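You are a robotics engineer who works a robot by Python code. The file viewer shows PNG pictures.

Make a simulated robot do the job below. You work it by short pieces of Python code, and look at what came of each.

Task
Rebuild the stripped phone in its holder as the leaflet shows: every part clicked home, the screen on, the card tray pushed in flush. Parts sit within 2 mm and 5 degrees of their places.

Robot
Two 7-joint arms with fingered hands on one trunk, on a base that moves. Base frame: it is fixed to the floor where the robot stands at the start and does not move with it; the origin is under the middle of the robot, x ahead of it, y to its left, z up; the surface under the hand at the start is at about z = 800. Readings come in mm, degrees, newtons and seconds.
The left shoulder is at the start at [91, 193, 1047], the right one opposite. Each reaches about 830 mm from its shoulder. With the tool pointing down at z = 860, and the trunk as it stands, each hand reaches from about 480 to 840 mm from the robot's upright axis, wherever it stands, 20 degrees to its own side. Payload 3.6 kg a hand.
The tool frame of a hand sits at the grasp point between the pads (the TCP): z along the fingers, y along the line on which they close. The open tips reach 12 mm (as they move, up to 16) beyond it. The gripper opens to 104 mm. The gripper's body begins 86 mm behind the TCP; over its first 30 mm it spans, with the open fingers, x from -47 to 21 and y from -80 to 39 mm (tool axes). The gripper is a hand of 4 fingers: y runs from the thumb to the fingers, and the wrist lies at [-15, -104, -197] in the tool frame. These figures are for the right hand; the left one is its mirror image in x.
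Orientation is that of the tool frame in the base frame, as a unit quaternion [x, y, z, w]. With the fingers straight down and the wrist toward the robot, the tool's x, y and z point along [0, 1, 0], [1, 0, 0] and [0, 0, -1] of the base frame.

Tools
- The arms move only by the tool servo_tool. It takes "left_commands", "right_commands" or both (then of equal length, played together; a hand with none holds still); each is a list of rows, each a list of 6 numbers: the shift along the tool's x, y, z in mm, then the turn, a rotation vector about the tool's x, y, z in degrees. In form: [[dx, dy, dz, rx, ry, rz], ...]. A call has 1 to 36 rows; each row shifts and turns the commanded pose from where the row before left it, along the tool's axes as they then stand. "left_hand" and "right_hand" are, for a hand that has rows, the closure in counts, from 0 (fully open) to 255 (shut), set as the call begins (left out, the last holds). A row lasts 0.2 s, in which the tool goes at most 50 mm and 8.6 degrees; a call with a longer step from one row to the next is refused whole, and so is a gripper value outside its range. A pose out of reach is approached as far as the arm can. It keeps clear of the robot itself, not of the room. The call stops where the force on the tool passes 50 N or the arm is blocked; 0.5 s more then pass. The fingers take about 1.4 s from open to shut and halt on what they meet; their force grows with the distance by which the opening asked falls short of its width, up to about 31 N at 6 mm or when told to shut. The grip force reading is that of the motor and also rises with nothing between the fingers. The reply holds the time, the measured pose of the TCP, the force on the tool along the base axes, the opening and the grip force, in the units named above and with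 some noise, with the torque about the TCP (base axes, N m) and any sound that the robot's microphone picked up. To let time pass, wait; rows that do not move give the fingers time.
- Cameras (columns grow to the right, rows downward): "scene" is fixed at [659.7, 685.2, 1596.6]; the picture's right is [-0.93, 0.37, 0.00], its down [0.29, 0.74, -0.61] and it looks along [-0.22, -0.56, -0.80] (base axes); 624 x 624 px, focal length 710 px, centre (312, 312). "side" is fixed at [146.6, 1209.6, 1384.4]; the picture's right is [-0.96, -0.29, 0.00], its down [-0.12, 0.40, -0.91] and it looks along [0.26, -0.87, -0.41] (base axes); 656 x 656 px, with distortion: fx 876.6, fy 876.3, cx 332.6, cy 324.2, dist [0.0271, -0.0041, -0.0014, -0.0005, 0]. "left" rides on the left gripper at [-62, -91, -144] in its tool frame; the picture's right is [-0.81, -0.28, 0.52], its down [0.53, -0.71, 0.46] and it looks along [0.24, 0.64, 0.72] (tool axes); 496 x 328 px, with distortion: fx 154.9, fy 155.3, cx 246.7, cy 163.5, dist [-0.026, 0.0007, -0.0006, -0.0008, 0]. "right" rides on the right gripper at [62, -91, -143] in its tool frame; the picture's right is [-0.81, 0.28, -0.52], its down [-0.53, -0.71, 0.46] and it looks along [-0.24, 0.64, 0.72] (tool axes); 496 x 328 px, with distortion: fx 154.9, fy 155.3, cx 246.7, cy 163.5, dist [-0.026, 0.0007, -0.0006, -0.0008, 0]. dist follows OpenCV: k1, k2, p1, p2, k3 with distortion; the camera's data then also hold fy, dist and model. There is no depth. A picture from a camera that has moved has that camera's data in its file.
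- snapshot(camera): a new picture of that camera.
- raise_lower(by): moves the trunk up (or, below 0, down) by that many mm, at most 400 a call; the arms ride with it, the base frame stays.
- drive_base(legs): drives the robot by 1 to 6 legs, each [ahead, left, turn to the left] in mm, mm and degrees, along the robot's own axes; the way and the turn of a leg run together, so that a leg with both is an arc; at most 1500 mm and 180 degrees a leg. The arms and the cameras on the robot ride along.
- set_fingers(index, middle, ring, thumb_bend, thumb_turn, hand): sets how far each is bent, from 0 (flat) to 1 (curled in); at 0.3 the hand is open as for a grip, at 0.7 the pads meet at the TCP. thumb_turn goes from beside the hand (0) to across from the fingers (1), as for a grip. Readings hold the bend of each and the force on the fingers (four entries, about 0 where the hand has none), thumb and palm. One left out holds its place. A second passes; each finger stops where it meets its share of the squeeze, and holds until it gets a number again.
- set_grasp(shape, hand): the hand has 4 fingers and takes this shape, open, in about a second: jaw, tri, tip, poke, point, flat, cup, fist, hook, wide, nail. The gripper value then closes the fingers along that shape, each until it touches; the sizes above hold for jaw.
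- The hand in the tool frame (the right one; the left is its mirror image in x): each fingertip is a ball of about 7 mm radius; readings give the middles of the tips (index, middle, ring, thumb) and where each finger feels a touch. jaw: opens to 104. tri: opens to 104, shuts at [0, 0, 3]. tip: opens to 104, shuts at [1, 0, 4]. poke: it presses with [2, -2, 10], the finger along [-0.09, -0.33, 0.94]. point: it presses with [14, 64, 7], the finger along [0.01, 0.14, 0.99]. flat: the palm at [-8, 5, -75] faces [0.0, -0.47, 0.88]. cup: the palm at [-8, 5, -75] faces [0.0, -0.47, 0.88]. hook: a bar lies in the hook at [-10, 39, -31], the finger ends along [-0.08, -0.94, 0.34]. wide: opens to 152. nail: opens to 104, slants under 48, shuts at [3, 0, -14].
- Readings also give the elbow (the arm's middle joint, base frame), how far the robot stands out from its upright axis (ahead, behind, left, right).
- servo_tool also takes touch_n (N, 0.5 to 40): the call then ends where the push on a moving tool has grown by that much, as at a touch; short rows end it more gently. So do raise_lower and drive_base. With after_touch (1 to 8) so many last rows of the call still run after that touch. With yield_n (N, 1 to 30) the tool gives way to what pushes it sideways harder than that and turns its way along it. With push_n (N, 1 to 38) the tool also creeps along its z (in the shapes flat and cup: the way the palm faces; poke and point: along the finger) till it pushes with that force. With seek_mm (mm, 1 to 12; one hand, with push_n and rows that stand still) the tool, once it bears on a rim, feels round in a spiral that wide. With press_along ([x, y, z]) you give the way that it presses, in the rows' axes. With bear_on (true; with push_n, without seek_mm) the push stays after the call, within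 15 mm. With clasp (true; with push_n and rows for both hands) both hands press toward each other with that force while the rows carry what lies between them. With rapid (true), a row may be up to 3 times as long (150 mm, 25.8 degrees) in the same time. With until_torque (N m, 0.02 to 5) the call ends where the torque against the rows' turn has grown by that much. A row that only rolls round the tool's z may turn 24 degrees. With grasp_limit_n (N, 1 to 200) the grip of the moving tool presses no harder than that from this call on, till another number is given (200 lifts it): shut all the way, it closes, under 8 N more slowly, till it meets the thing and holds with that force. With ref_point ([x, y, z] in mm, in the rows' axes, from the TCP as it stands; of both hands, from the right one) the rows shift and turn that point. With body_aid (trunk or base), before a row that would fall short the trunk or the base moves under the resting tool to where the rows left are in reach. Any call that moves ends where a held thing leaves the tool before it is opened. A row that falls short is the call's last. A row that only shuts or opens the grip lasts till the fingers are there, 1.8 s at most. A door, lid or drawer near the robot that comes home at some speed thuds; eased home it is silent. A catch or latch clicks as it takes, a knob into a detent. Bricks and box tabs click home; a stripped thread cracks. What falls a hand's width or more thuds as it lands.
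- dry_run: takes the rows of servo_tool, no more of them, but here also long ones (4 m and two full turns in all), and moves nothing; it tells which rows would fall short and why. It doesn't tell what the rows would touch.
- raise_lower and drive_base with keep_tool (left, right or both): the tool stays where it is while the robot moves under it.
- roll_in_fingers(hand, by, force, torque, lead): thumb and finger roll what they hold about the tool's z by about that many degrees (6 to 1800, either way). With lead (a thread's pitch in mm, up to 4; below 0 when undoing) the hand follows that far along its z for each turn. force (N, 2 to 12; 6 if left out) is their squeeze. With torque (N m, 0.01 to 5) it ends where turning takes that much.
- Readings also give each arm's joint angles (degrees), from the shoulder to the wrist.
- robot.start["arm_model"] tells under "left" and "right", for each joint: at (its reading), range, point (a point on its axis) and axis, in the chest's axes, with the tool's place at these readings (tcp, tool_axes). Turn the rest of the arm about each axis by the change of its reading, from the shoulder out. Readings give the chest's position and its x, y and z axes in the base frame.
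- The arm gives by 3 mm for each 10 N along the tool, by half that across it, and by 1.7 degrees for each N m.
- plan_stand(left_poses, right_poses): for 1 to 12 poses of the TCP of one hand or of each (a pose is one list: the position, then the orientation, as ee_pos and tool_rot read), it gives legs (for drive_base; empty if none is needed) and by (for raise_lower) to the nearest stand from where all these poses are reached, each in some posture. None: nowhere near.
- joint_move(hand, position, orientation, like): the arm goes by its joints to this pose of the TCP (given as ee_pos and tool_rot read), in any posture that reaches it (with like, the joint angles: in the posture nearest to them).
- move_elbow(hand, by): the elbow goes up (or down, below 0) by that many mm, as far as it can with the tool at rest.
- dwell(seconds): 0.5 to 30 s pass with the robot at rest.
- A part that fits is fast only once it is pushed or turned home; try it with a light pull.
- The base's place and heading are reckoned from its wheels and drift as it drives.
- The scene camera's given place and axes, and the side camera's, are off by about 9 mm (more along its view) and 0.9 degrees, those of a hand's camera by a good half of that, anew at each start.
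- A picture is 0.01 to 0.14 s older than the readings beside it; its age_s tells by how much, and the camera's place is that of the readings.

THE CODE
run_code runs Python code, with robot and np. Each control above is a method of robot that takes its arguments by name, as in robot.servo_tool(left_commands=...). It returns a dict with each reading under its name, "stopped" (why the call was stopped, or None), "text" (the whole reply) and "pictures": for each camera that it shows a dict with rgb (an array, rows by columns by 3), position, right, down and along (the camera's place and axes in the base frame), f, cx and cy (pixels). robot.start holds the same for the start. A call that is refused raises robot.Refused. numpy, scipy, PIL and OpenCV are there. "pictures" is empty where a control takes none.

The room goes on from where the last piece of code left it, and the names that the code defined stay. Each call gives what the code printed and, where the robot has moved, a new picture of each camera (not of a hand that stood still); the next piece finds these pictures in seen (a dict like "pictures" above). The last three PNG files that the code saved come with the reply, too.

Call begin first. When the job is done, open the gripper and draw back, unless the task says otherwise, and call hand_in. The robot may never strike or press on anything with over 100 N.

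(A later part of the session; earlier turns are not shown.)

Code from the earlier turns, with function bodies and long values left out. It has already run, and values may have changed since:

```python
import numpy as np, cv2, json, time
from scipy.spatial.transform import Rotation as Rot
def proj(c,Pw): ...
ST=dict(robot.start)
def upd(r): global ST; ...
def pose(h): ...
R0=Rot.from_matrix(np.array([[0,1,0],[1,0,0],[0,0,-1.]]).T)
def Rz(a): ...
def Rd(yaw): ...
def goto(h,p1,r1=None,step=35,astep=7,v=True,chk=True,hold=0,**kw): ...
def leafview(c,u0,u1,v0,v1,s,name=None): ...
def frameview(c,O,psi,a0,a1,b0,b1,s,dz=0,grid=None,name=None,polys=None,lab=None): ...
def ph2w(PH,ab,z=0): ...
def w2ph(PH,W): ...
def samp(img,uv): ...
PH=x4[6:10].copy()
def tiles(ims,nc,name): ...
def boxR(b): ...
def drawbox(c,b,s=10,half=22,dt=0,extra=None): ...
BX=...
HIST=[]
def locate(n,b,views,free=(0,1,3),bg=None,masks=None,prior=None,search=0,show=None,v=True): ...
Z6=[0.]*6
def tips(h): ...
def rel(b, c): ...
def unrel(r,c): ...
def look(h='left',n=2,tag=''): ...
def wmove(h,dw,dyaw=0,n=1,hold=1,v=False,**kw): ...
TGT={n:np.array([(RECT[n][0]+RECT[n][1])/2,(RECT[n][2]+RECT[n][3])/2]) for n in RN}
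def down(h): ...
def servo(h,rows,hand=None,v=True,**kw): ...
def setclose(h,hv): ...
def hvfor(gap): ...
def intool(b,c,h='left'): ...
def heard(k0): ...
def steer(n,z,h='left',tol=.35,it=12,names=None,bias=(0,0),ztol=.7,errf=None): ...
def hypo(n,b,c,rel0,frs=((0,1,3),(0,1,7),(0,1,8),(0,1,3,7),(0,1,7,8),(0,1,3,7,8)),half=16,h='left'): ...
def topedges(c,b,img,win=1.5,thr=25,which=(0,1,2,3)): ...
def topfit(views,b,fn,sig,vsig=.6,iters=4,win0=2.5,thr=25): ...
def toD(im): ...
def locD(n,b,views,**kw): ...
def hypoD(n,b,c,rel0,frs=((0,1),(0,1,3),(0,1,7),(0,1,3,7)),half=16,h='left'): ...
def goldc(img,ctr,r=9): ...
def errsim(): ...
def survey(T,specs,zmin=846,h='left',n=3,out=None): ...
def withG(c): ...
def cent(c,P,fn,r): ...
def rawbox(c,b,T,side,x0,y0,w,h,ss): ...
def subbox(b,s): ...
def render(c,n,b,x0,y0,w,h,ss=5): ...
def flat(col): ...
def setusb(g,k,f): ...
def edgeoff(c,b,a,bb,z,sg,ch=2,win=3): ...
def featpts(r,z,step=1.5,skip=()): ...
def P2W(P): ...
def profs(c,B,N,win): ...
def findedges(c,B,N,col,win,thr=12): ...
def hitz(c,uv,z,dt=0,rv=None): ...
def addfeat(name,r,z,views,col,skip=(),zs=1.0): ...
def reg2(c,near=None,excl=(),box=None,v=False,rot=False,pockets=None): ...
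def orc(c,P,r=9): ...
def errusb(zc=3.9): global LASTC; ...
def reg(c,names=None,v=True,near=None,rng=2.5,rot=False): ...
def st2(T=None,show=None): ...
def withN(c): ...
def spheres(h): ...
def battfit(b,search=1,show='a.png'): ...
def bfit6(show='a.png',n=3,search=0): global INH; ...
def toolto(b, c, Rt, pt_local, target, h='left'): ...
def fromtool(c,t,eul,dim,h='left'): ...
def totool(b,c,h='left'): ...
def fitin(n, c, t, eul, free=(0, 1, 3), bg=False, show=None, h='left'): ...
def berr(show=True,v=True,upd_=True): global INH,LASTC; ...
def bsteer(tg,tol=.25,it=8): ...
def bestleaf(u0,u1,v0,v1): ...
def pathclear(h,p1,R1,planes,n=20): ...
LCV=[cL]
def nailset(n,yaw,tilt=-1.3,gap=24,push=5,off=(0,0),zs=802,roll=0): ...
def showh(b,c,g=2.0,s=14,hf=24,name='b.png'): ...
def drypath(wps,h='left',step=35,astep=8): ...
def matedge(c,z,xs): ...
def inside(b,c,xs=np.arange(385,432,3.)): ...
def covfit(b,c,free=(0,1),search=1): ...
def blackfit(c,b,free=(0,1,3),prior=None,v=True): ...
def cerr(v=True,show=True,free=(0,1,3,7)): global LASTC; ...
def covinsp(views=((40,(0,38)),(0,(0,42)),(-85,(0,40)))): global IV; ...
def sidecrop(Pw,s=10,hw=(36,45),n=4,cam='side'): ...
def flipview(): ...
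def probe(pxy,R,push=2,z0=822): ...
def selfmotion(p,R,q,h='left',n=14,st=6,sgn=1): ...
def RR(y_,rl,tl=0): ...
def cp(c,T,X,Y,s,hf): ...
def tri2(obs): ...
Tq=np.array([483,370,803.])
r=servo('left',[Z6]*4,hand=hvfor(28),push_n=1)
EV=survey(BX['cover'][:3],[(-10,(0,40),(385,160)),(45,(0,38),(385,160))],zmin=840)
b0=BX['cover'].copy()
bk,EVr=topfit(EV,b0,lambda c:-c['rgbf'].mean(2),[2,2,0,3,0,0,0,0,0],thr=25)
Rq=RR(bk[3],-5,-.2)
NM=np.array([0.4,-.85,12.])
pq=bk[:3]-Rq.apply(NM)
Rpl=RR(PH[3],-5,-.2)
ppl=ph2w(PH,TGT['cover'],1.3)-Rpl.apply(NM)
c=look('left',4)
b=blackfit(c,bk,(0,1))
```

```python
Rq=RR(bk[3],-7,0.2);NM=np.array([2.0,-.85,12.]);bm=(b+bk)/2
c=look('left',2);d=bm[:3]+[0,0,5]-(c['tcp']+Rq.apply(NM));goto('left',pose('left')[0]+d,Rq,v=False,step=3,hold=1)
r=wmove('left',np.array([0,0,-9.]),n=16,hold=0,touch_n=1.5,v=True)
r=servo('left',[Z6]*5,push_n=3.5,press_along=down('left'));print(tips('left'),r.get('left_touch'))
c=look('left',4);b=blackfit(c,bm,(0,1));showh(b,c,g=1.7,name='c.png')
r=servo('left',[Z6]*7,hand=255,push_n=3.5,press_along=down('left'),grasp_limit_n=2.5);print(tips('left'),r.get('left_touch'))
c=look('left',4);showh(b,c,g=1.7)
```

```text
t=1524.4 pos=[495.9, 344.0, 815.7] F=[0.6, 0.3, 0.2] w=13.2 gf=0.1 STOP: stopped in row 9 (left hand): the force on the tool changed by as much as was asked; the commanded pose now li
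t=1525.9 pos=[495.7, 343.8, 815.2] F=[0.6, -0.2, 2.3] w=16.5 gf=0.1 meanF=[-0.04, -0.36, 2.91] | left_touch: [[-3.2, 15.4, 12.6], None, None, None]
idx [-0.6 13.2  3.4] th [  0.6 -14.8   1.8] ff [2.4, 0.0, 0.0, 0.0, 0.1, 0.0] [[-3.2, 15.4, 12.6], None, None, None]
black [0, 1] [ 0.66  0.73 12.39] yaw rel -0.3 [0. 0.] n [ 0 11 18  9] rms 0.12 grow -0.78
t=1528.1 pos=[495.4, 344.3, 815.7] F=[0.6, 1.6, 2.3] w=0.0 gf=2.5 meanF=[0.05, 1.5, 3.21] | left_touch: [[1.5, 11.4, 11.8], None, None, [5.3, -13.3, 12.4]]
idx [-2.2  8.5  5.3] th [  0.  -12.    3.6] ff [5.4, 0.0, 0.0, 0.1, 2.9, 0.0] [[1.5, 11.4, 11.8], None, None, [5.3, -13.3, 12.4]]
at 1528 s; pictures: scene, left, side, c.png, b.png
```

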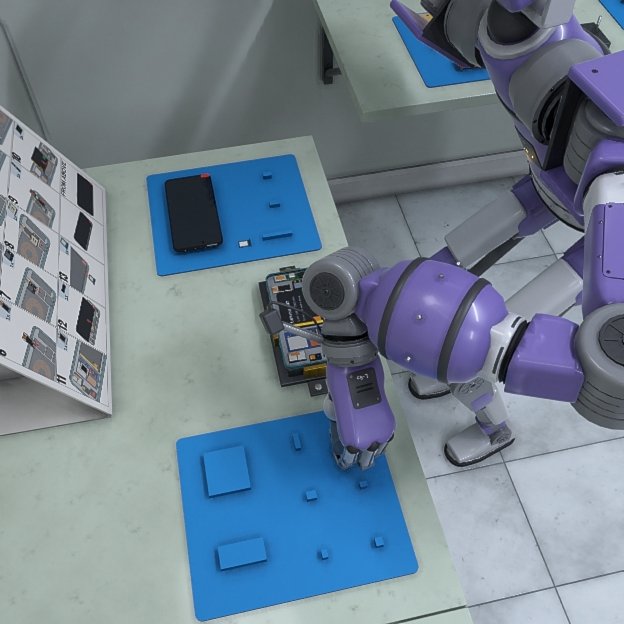

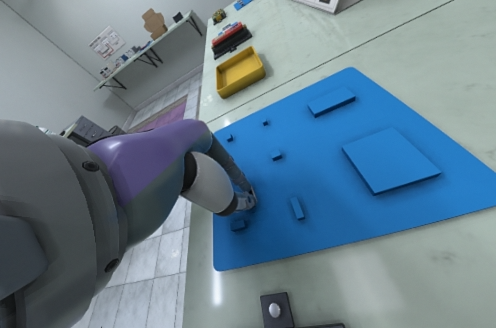

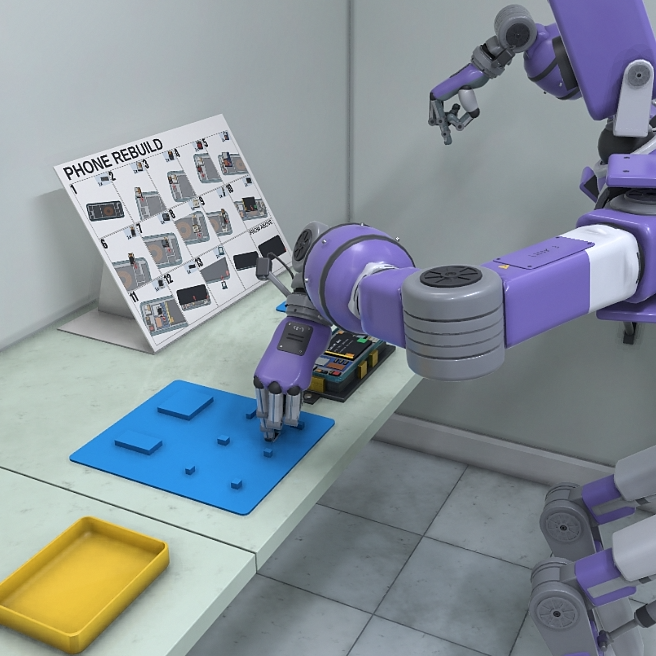

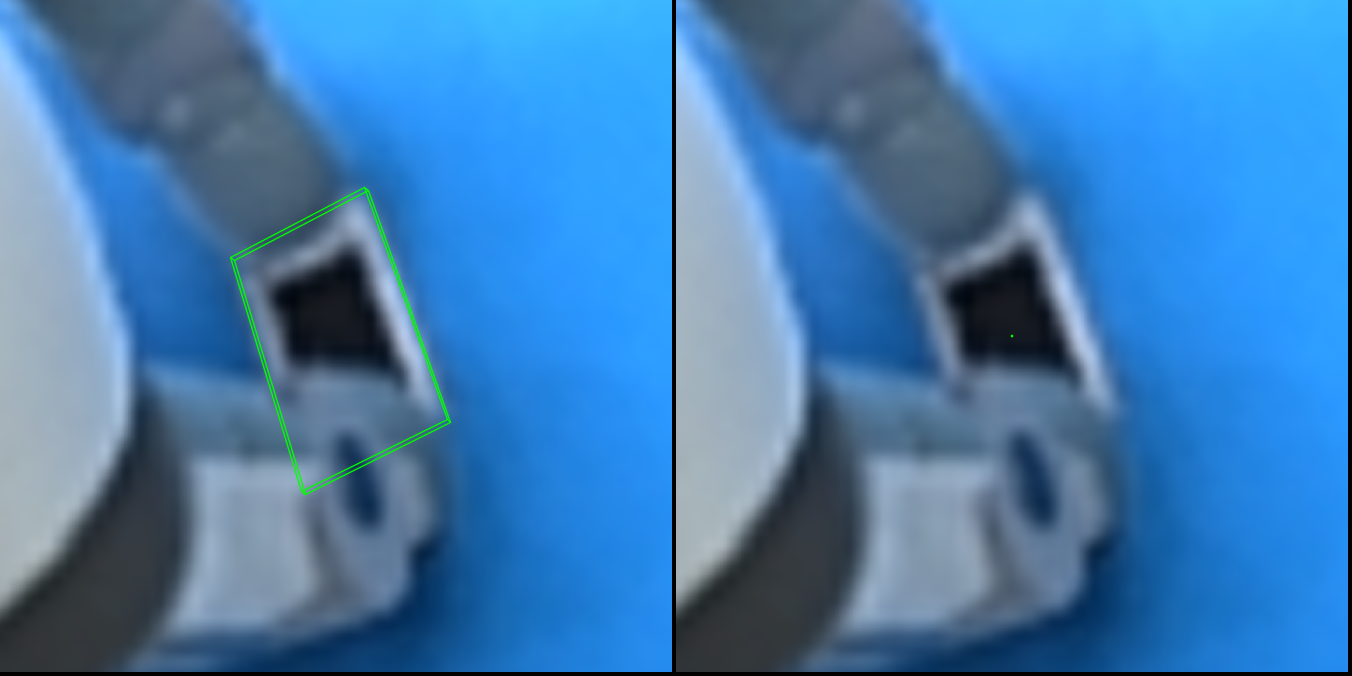

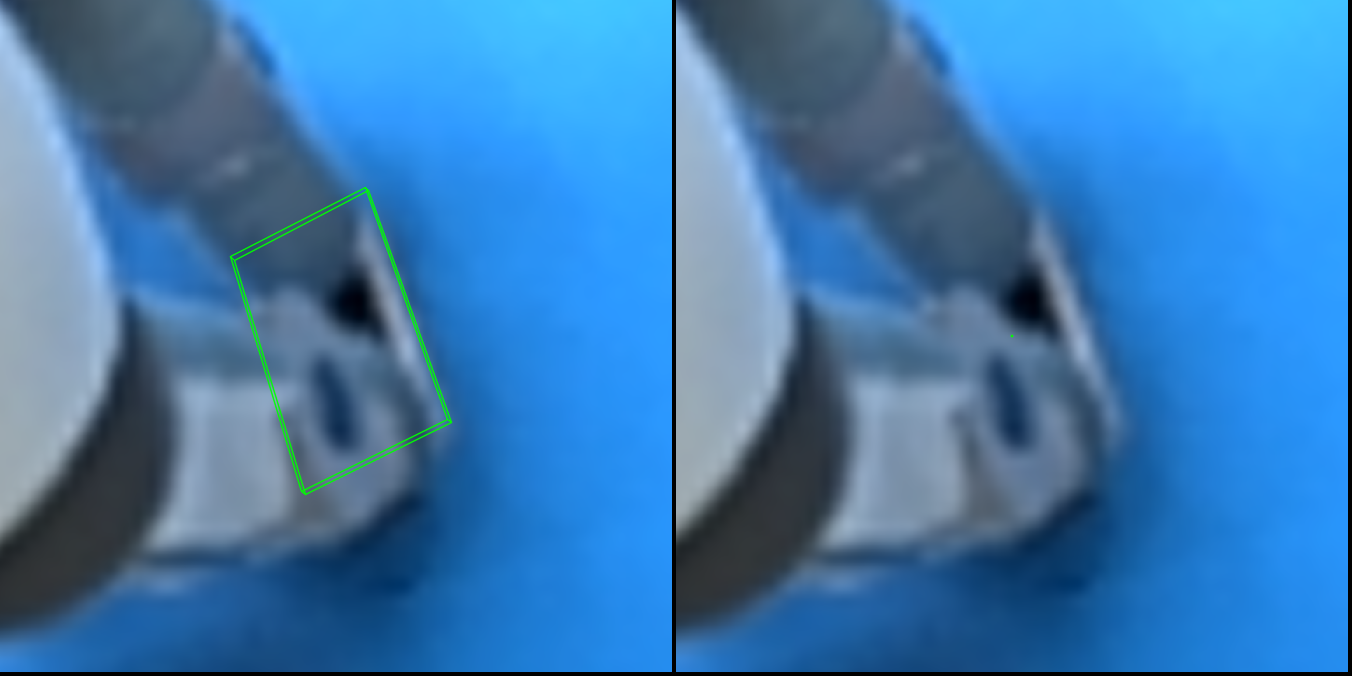

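```python
Rpick=pose('left')[1];b_m=b.copy();INH=rel(b,c)
r=wmove('left',np.array([0,0,5.]),n=3,hold=2,v=True);print(tips('left'),r.get('left_touch'))
def ridgefit(c,b,ts=np.arange(-7,7.1,1.),side=-1):
    b=np.array(b,float);img=c['rgbf'][...,0]
    for it in range(2):
        Rm=boxR(b);ys=np.linspace(-2,2,21);o=[]
        for t in ts:
            Q=np.c_[np.full(21,t),side*5.95+ys,np.full(21,.75)];p=samp(img,proj(c,Rm.apply(Q)+b[:3]));j=np.argmax(p)
            if 0<j<20 and p[j]-max(p[:j].min(),p[j:].min())>15: o.append((t,ys[j]+.1*(p[j-1]-p[j+1])/(p[j-1]-2*p[j]+p[j+1])))
        o=np.array(o);k=np.polyfit(o[:,0],o[:,1],1);b[:3]+=Rm.apply([0,k[1],0]);b[3]+=np.degrees(k[0])
    print('ridge n',len(o),'rms',np.std(o[:,1]-np.polyval(k,o[:,0])).round(2),intool(b,c,'left'),'yaw rel',round((b[3]-(pose('left')[1]*R0.inv()).as_euler('ZYX',degrees=True)[0]+180)%360-180,1));return b
c=look('left',5);b=unrel(INH,c);tt=r['left_touch'];ym=(tt[0][1]+tt[3][1])/2
b[:3]+=pose('left')[1].apply([0,(ym-.95)/2-intool(b,c,'left')[1],0])
b=ridgefit(c,b);showh(b,c,g=1.7)
```

```text
t=1529.2 pos=[495.1, 344.3, 817.3] F=[-0.3, 0.2, -0.6] w=0.0 gf=2.6 meanF=[0.0, 0.18, 0.05] | left_touch: [[3.4, 9.7, 12.0], None, None, [6.2, -14.7, 11.5]]
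idx [-2.2  8.5  5.3] th [  0.6 -12.2   4. ] ff [3.1, 0.0, 0.0, 0.0, 3.0, 0.0] [[3.4, 9.7, 12.0], None, None, [6.2, -14.7, 11.5]]
ridge n 15 rms 0.1 [ 0.45 -1.72 13.02] yaw rel 0.6
at 1529 s; pictures: scene, left, side, b.png
```

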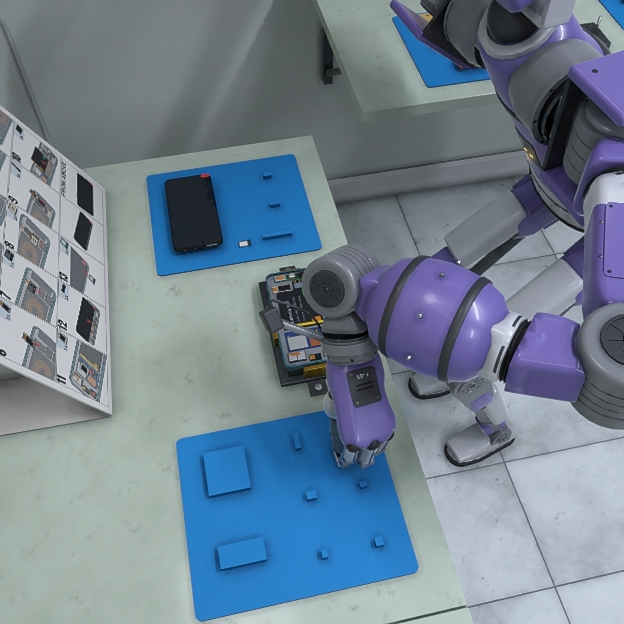

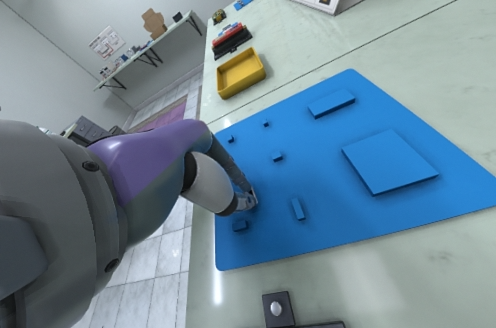

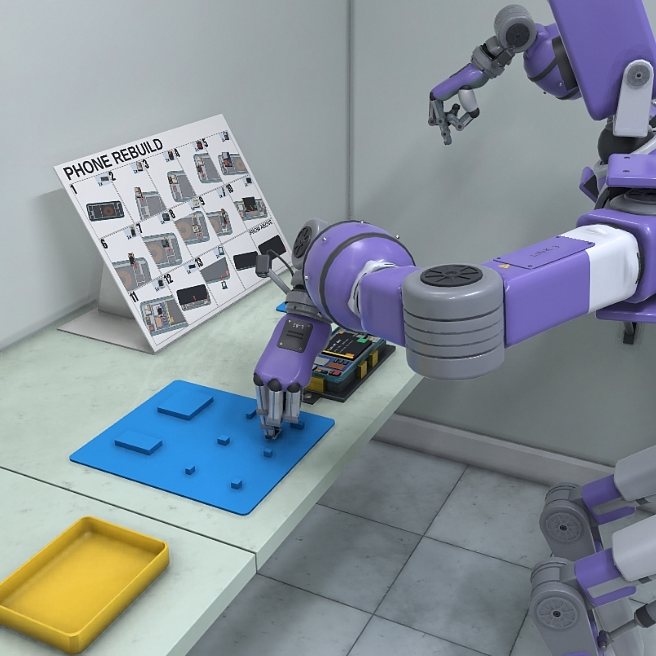

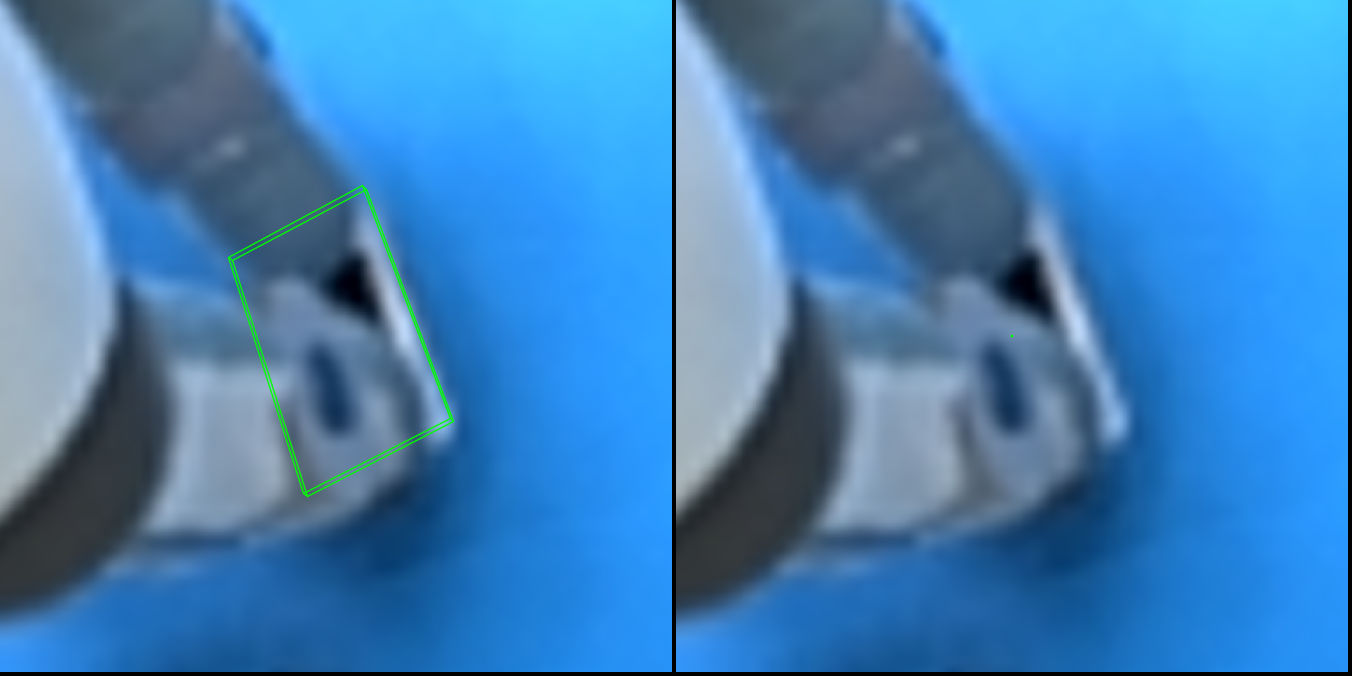

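```python
p,R=pose('left');b[:3]=c['tcp']+R.apply([.2,-2.6,12.3]);b=ridgefit(c,b);b[7:]=0;INH=rel(b,c)
p1,R1=toolto(b,c,Rz(PH[3]),[0,0,0],ph2w(PH,TGT['cover'],8))
r=goto('left',[p[0],p[1]-10,845],step=6,v=False)
Rm_=R*Rot.from_rotvec((R.inv()*R1).as_rotvec()*.6)
if not r['stopped']: r=goto('left',[485,270,852],Rm_,step=8,astep=4.5,v=False)
if not r['stopped']: r=goto('left',[p1[0],p1[1],851],R1,step=9,astep=4,v=False)
if not r['stopped']: r=goto('left',p1,R1,step=3,hold=1)
print(tips('left'),ST['left_joint angles'])
def cerr(v=True,show=True):
    global LASTC
    c=look('left',3);b=unrel(INH,c)
    c=reg2(c,near=TGT['cover'],box=b,rot=True,v=v);LASTC=c;b=unrel(INH,c)
    if v:
        try: ridgefit(c,b)
        except Exception as ex: print('ridge failed')
    e=w2ph(PH,b[:3])-np.r_[TGT['cover'],0];ey=(b[3]-PH[3]+180)%360-180
    if v: print('err',e,round(ey,2),b[7:],tips('left'),ST.get('left_touch'))
    if show:
        cc=dict(c);cc['rgb']=np.clip(c['rgbf']*1.6,0,255).astype(np.uint8);tg=np.r_[ph2w(PH,TGT['cover'],1.3),PH[3],24,14,.01,0,0]
        tiles([drawbox(cc,b,12,30,extra=[tg]),drawbox(cc,b*[1,1,1,1,1e-3,1e-3,1e-3,1,1],12,30)],2,'a.png')
    return e,ey,b
e,ey,b=cerr()
```

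```text
ridge n 15 rms 0.11 [ 0.16 -2.6  12.3 ] yaw rel 0.8
t=1537.3 pos=[462.3, 173.6, 845.4] F=[1.2, 0.6, 0.4] w=0.0 gf=2.6 | left_touch: [[3.7, 9.6, 12.2], None, None, [6.4, -13.8, 11.8]]
idx [-2.2  8.5  5.3] th [  0.6 -12.2   4. ] ff [3.0, 0.1, 0.0, 0.0, 3.0, 0.0] [129.9, 71.0, -96.0, 136.4, 60.2, -63.2, 65.5]
reg2 n 127 of 170 shift [ 0.28 -0.26 -0.84] med 0.07
ridge n 15 rms 0.1 [ 0.19 -2.86 12.4 ] yaw rel -0.1
err [-0.15  0.55  6.62] 0.18 [ 0.16 -0.26] idx [-2.2  8.5  5.3] th [  0.6 -12.2   4. ] ff [3.0, 0.1, 0.0, 0.0, 3.0, 0.0] [[3.7, 9.6, 12.2], None, None, [6.4, -13.8, 11.8]]
at 1537 s; pictures: scene, left, side, a.png
```

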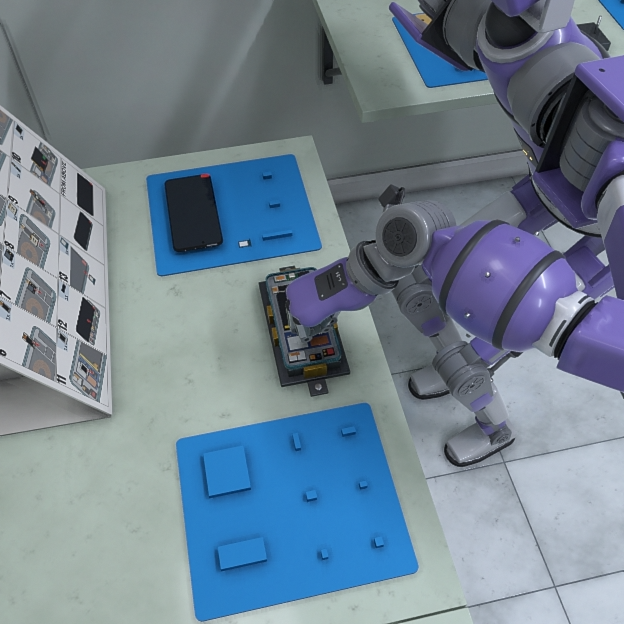

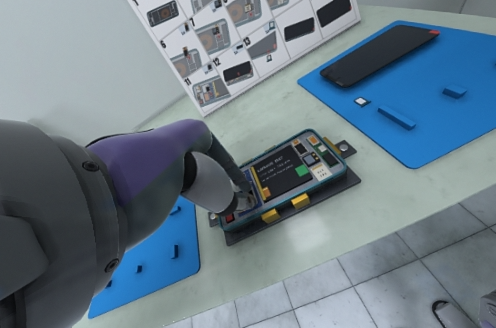

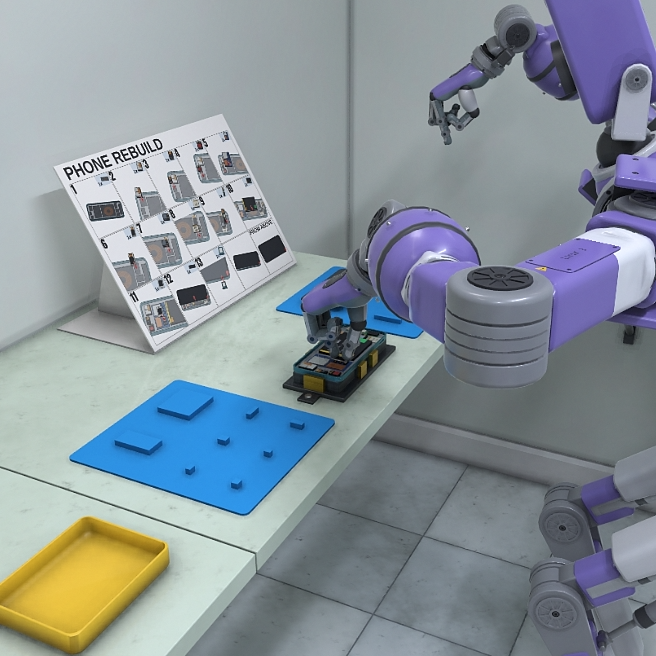

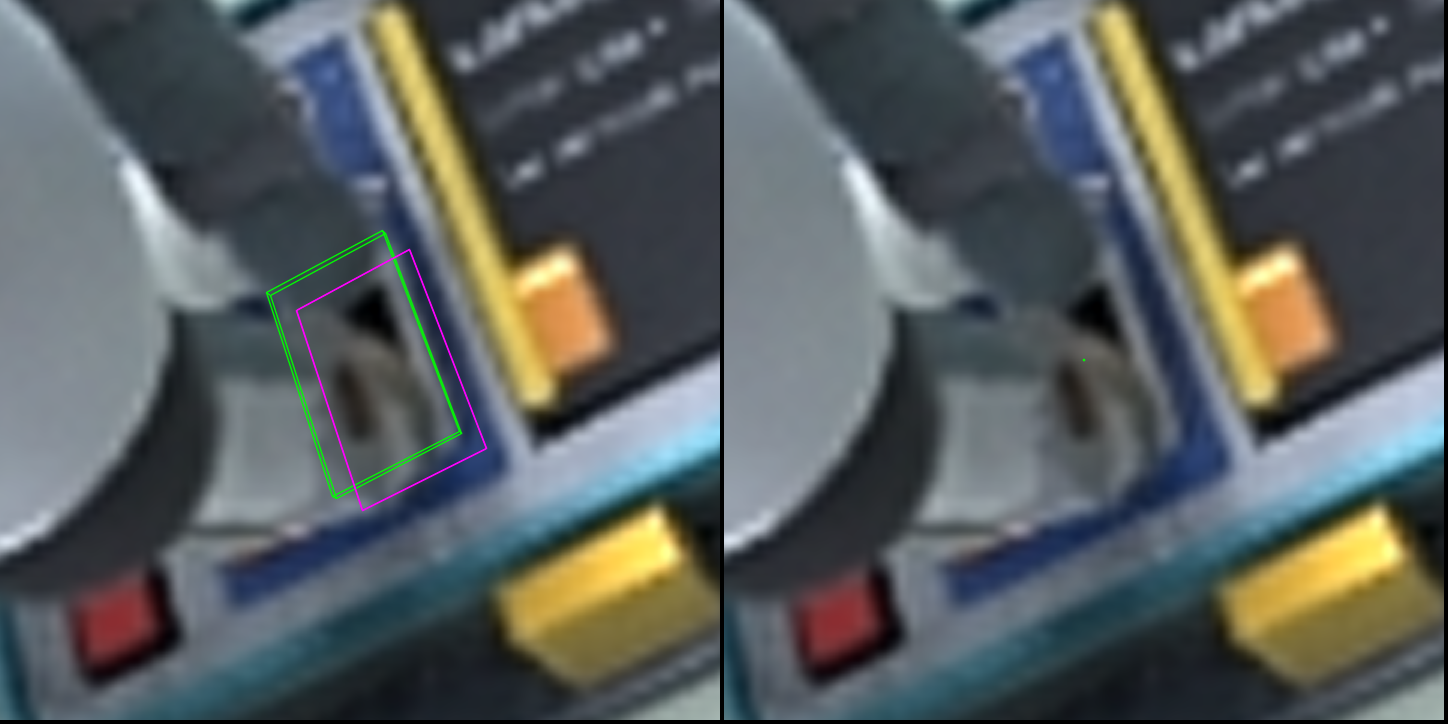

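```python
k0=len(HIST)
e,ey,b=steer('cover',3.0,bias=(.4,0),errf=lambda:cerr(False,False),it=4)
r=wmove('left',np.array([0,0,-3.5]),n=9,hold=0,touch_n=.8,v=True)
e,ey,b=cerr()
```

```text
steer [[-0.5, 0.5, 3.5], [0.1, 0.5, -0.6], [0.1, 0.5, -0.1], [0.9, 0.4, -0.5], [0.8, 0.4, 0.5]] final [1.21 0.37 3.5 ] 0.27
t=1542.2 pos=[463.7, 171.8, 840.7] F=[0.3, 0.2, 0.5] w=0.0 gf=2.6 STOP: stopped in row 5 (left hand): the force on the tool changed by as much as was asked; the commanded pose now li | left_touch: [[3.1, 9.8, 12.3], None, None, [6.1, -14.3, 12.5]]
reg2 n 127 of 170 shift [-0.25 -0.22 -0.16] med 0.08
ridge n 15 rms 0.11 [ 0.35 -2.94 12.41] yaw rel 0.1
err [ 0.93 -0.6   2.5 ] 0.26 [ 0.17 -0.27] idx [-2.2  8.5  5.3] th [  0.6 -12.2   4. ] ff [3.7, 0.0, 0.0, 0.0, 3.2, 0.1] [[3.1, 9.8, 12.3], None, None, [6.1, -14.3, 12.5]]
at 1542 s; pictures: scene, left, side, a.png
```

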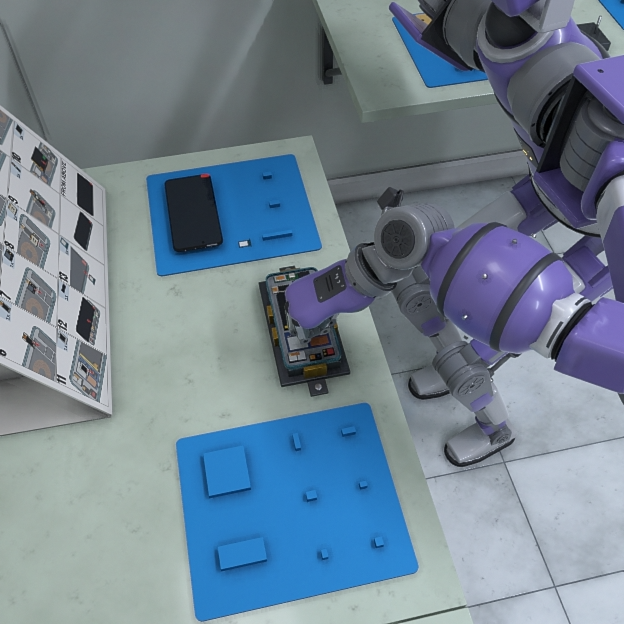

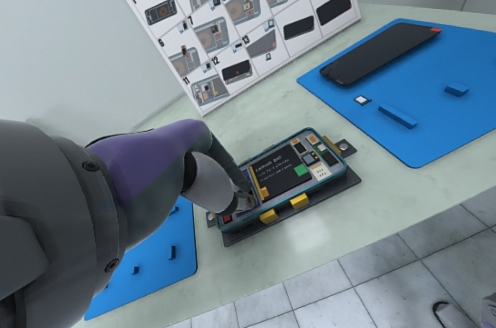

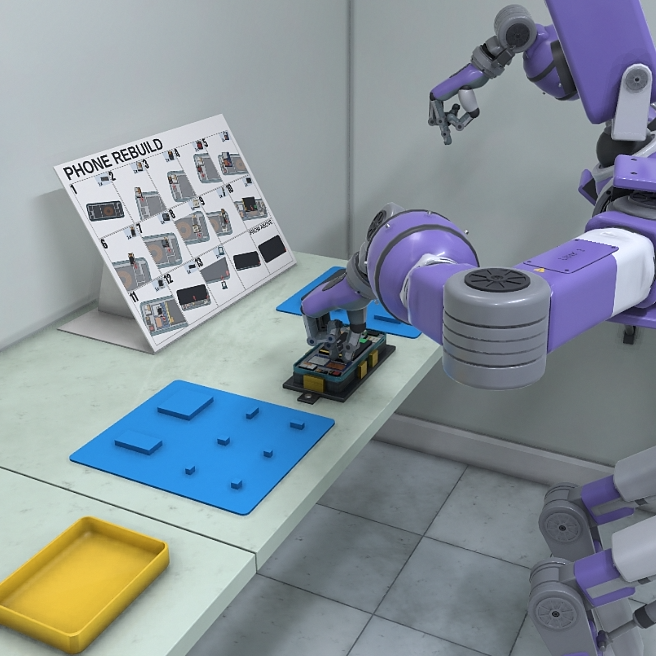

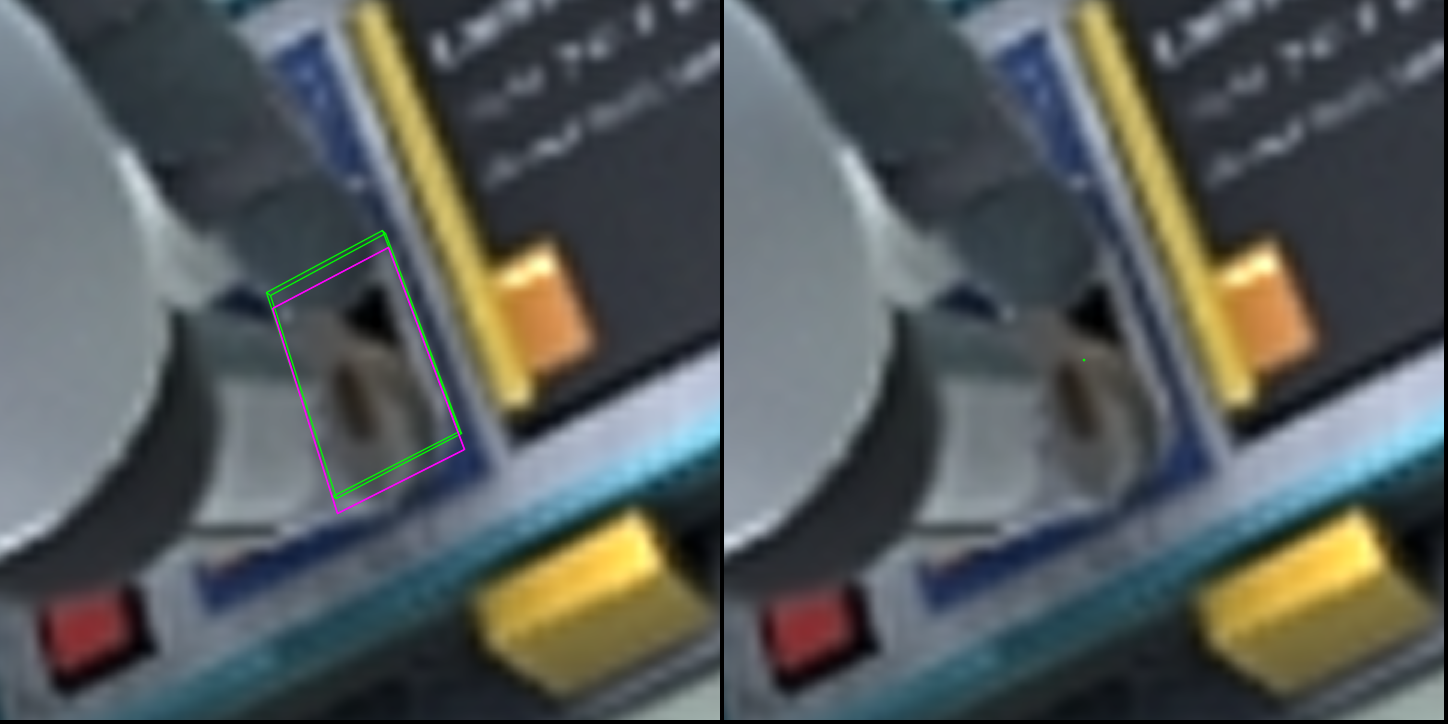

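```python
r=servo('left',[Z6]*5,hand=220);print(tips('left'),r.get('left_touch'))
wmove('left',np.array([0,0,2.5]),n=2,hold=2);print(tips('left'),ST.get('left_touch'))
c=reg2(look('left',4),near=TGT['cover'],rot=True)
tg=np.r_[ph2w(PH,TGT['cover'],1.6),PH[3],24,14,.75,0,0]
b=blackfit(c,tg);print(w2ph(PH,b[:3])-np.r_[TGT['cover'],0],b[3]-PH[3],heard(k0));showh(tg,c,g=1.6,s=12,hf=30)
```

```text
t=1543.7 pos=[463.7, 171.8, 840.6] F=[-0.1, 0.5, -0.5] w=15.7 gf=0.1 meanF=[0.03, 0.09, 0.15]
idx [-0.2 14.2  4.3] th [ -0.1 -15.4   2.4] ff [0.0, 0.0, 0.1, 0.1, 0.0, 0.0] None
idx [-0.2 14.2  4.3] th [ -0.1 -15.4   2.4] ff [0.0, 0.0, 0.1, 0.0, 0.0, 0.0] None
black [0, 1, 3] [ 0.85 -2.88 15.34] yaw rel -1.2 [0. 0.] n [ 0 13 11  2] rms 0.11 grow -0.6
[ 1.16 -0.44  1.6 ] -1.9920622648302562 []
at 1545 s; pictures: scene, left, side, b.png
```

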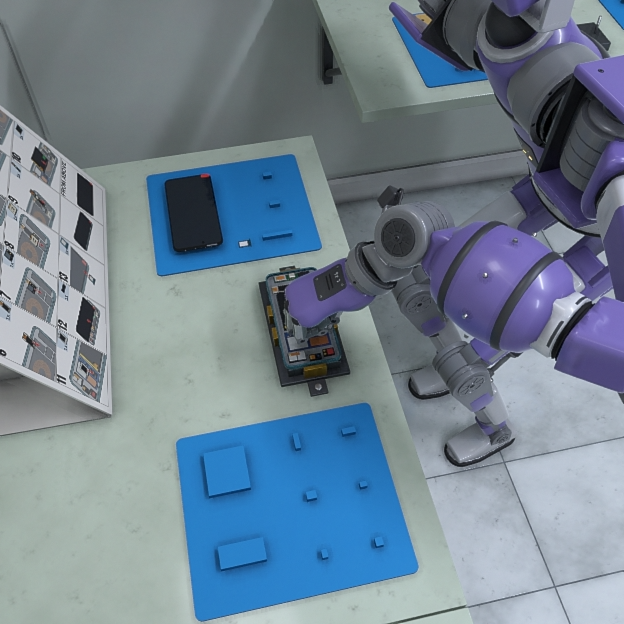

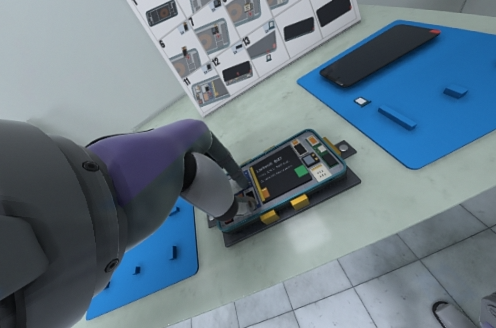

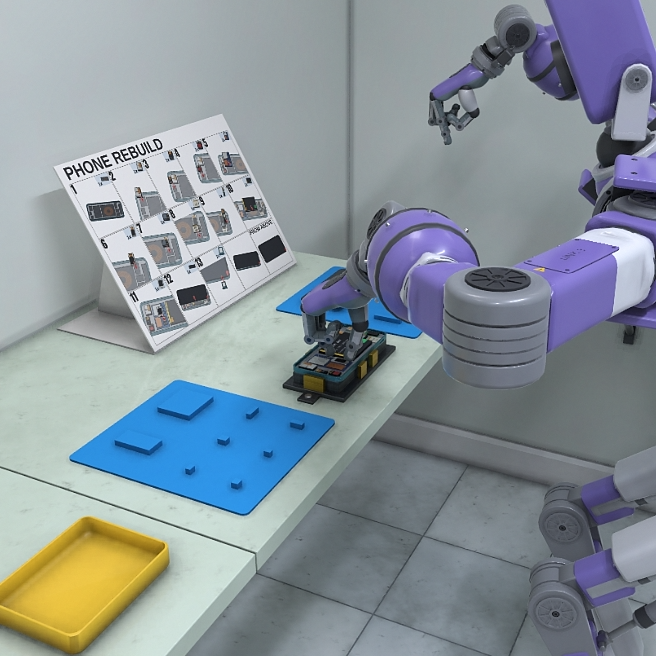

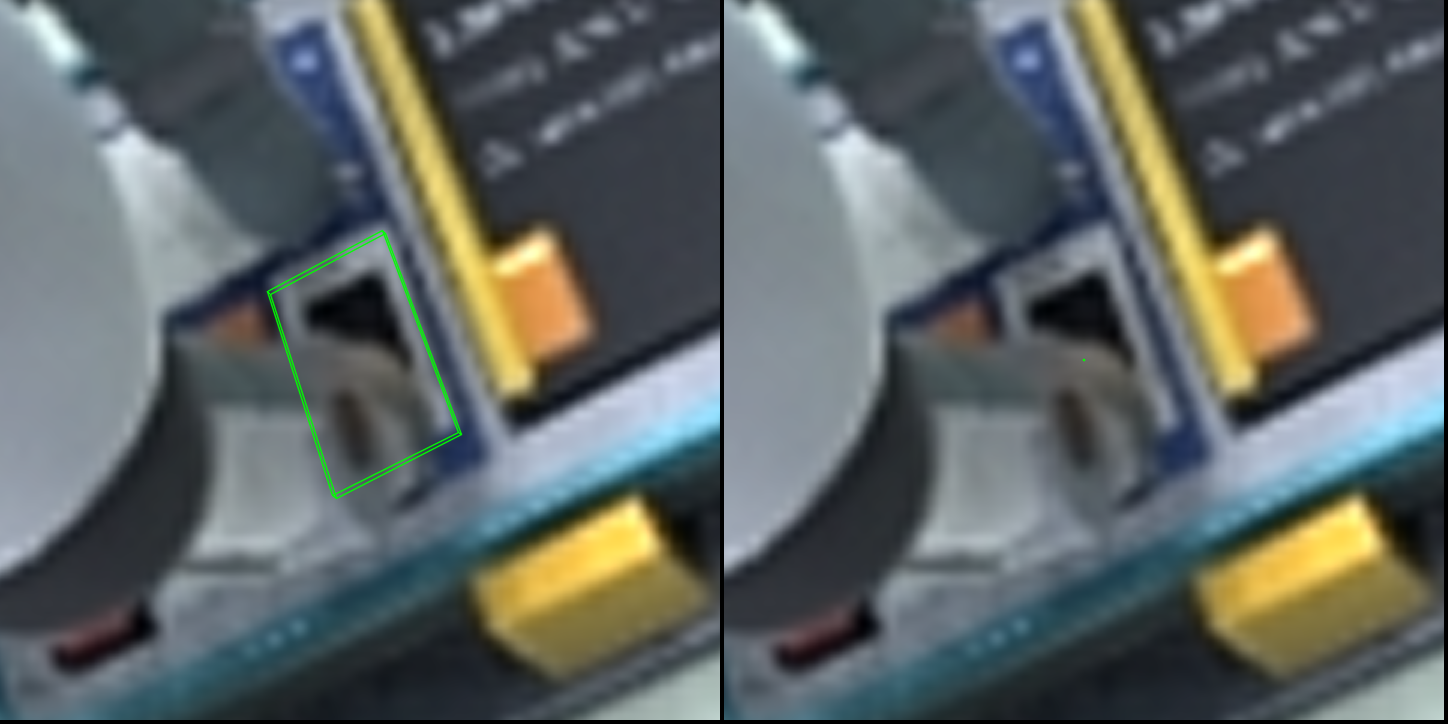

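```python
wmove('left',np.array([0,0,8.]),n=2,hold=0);wmove('left',np.array([15,0,25.]),n=2,hold=0)
upd(robot.set_grasp(shape='poke',hand='left'))
bC=covinsp(((0,(0,42)),(40,(0,38)),(-85,(0,40))));print(heard(k0))
```

```text
reg2 n 180 of 187 shift [ 0.58 -0.47  0.63] med 0.08
reg2 n 173 of 176 shift [ 0.55 -0.07  1.16] med 0.11
reg2 n 266 of 315 shift [ 0.06 -0.56  0.93] med 0.08
topfit [460.76 171.44 827.55 -11.29  14.76   9.78   0.75  -0.55   0.73] med 0.03 n 132 
 [[-0.0, -0.0, -0.0], [-0.0, 0.0, 0.0], [0.0, -0.0, -0.0]]
err [ 0.94 -0.24  1.88] yaw -2.28 [-0.55  0.73]
[]
at 1556 s; pictures: scene, left, side, b.png
```

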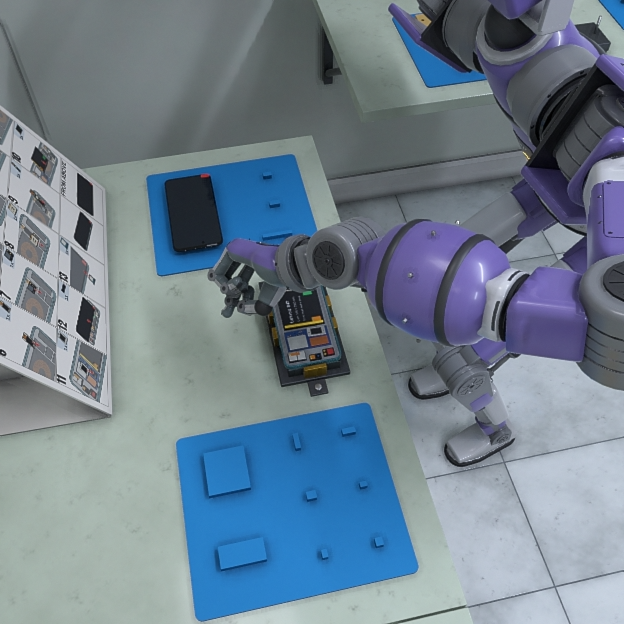

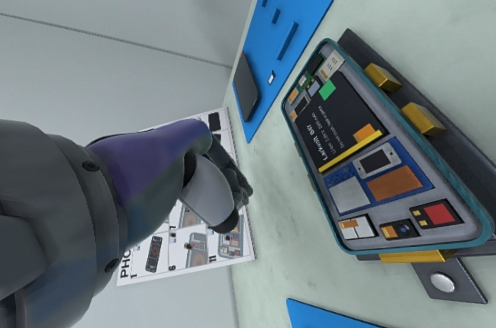

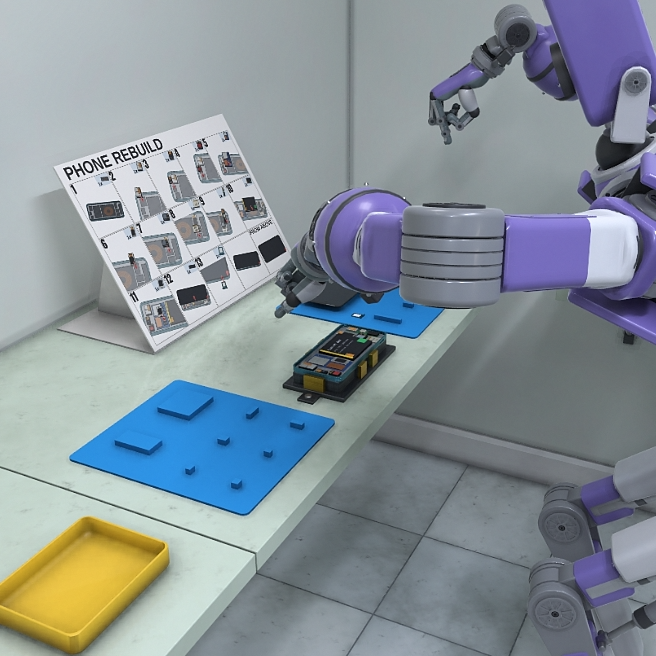

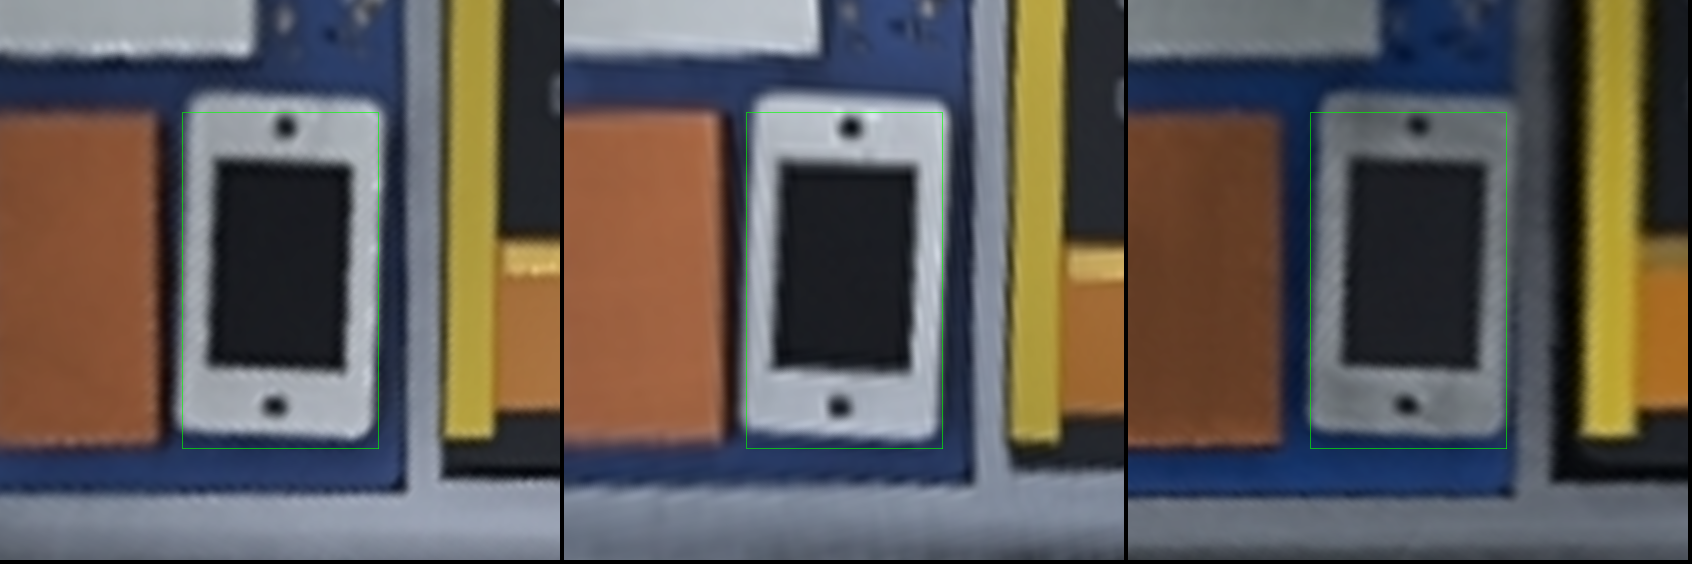

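```python
c1=dict(LCV[1]);c1['rgb']=np.clip(c1['rgbf']*1.7,0,255).astype(np.uint8)
c0=dict(LCV[0]);c0['rgb']=np.clip(c0['rgbf']*1.7,0,255).astype(np.uint8)
tiles([leafview(c1,100,130,252,272,32),leafview(c0,34,62,240,274,28)],2,'a.png')
```

```text
at 1556 s; pictures: a.png
```

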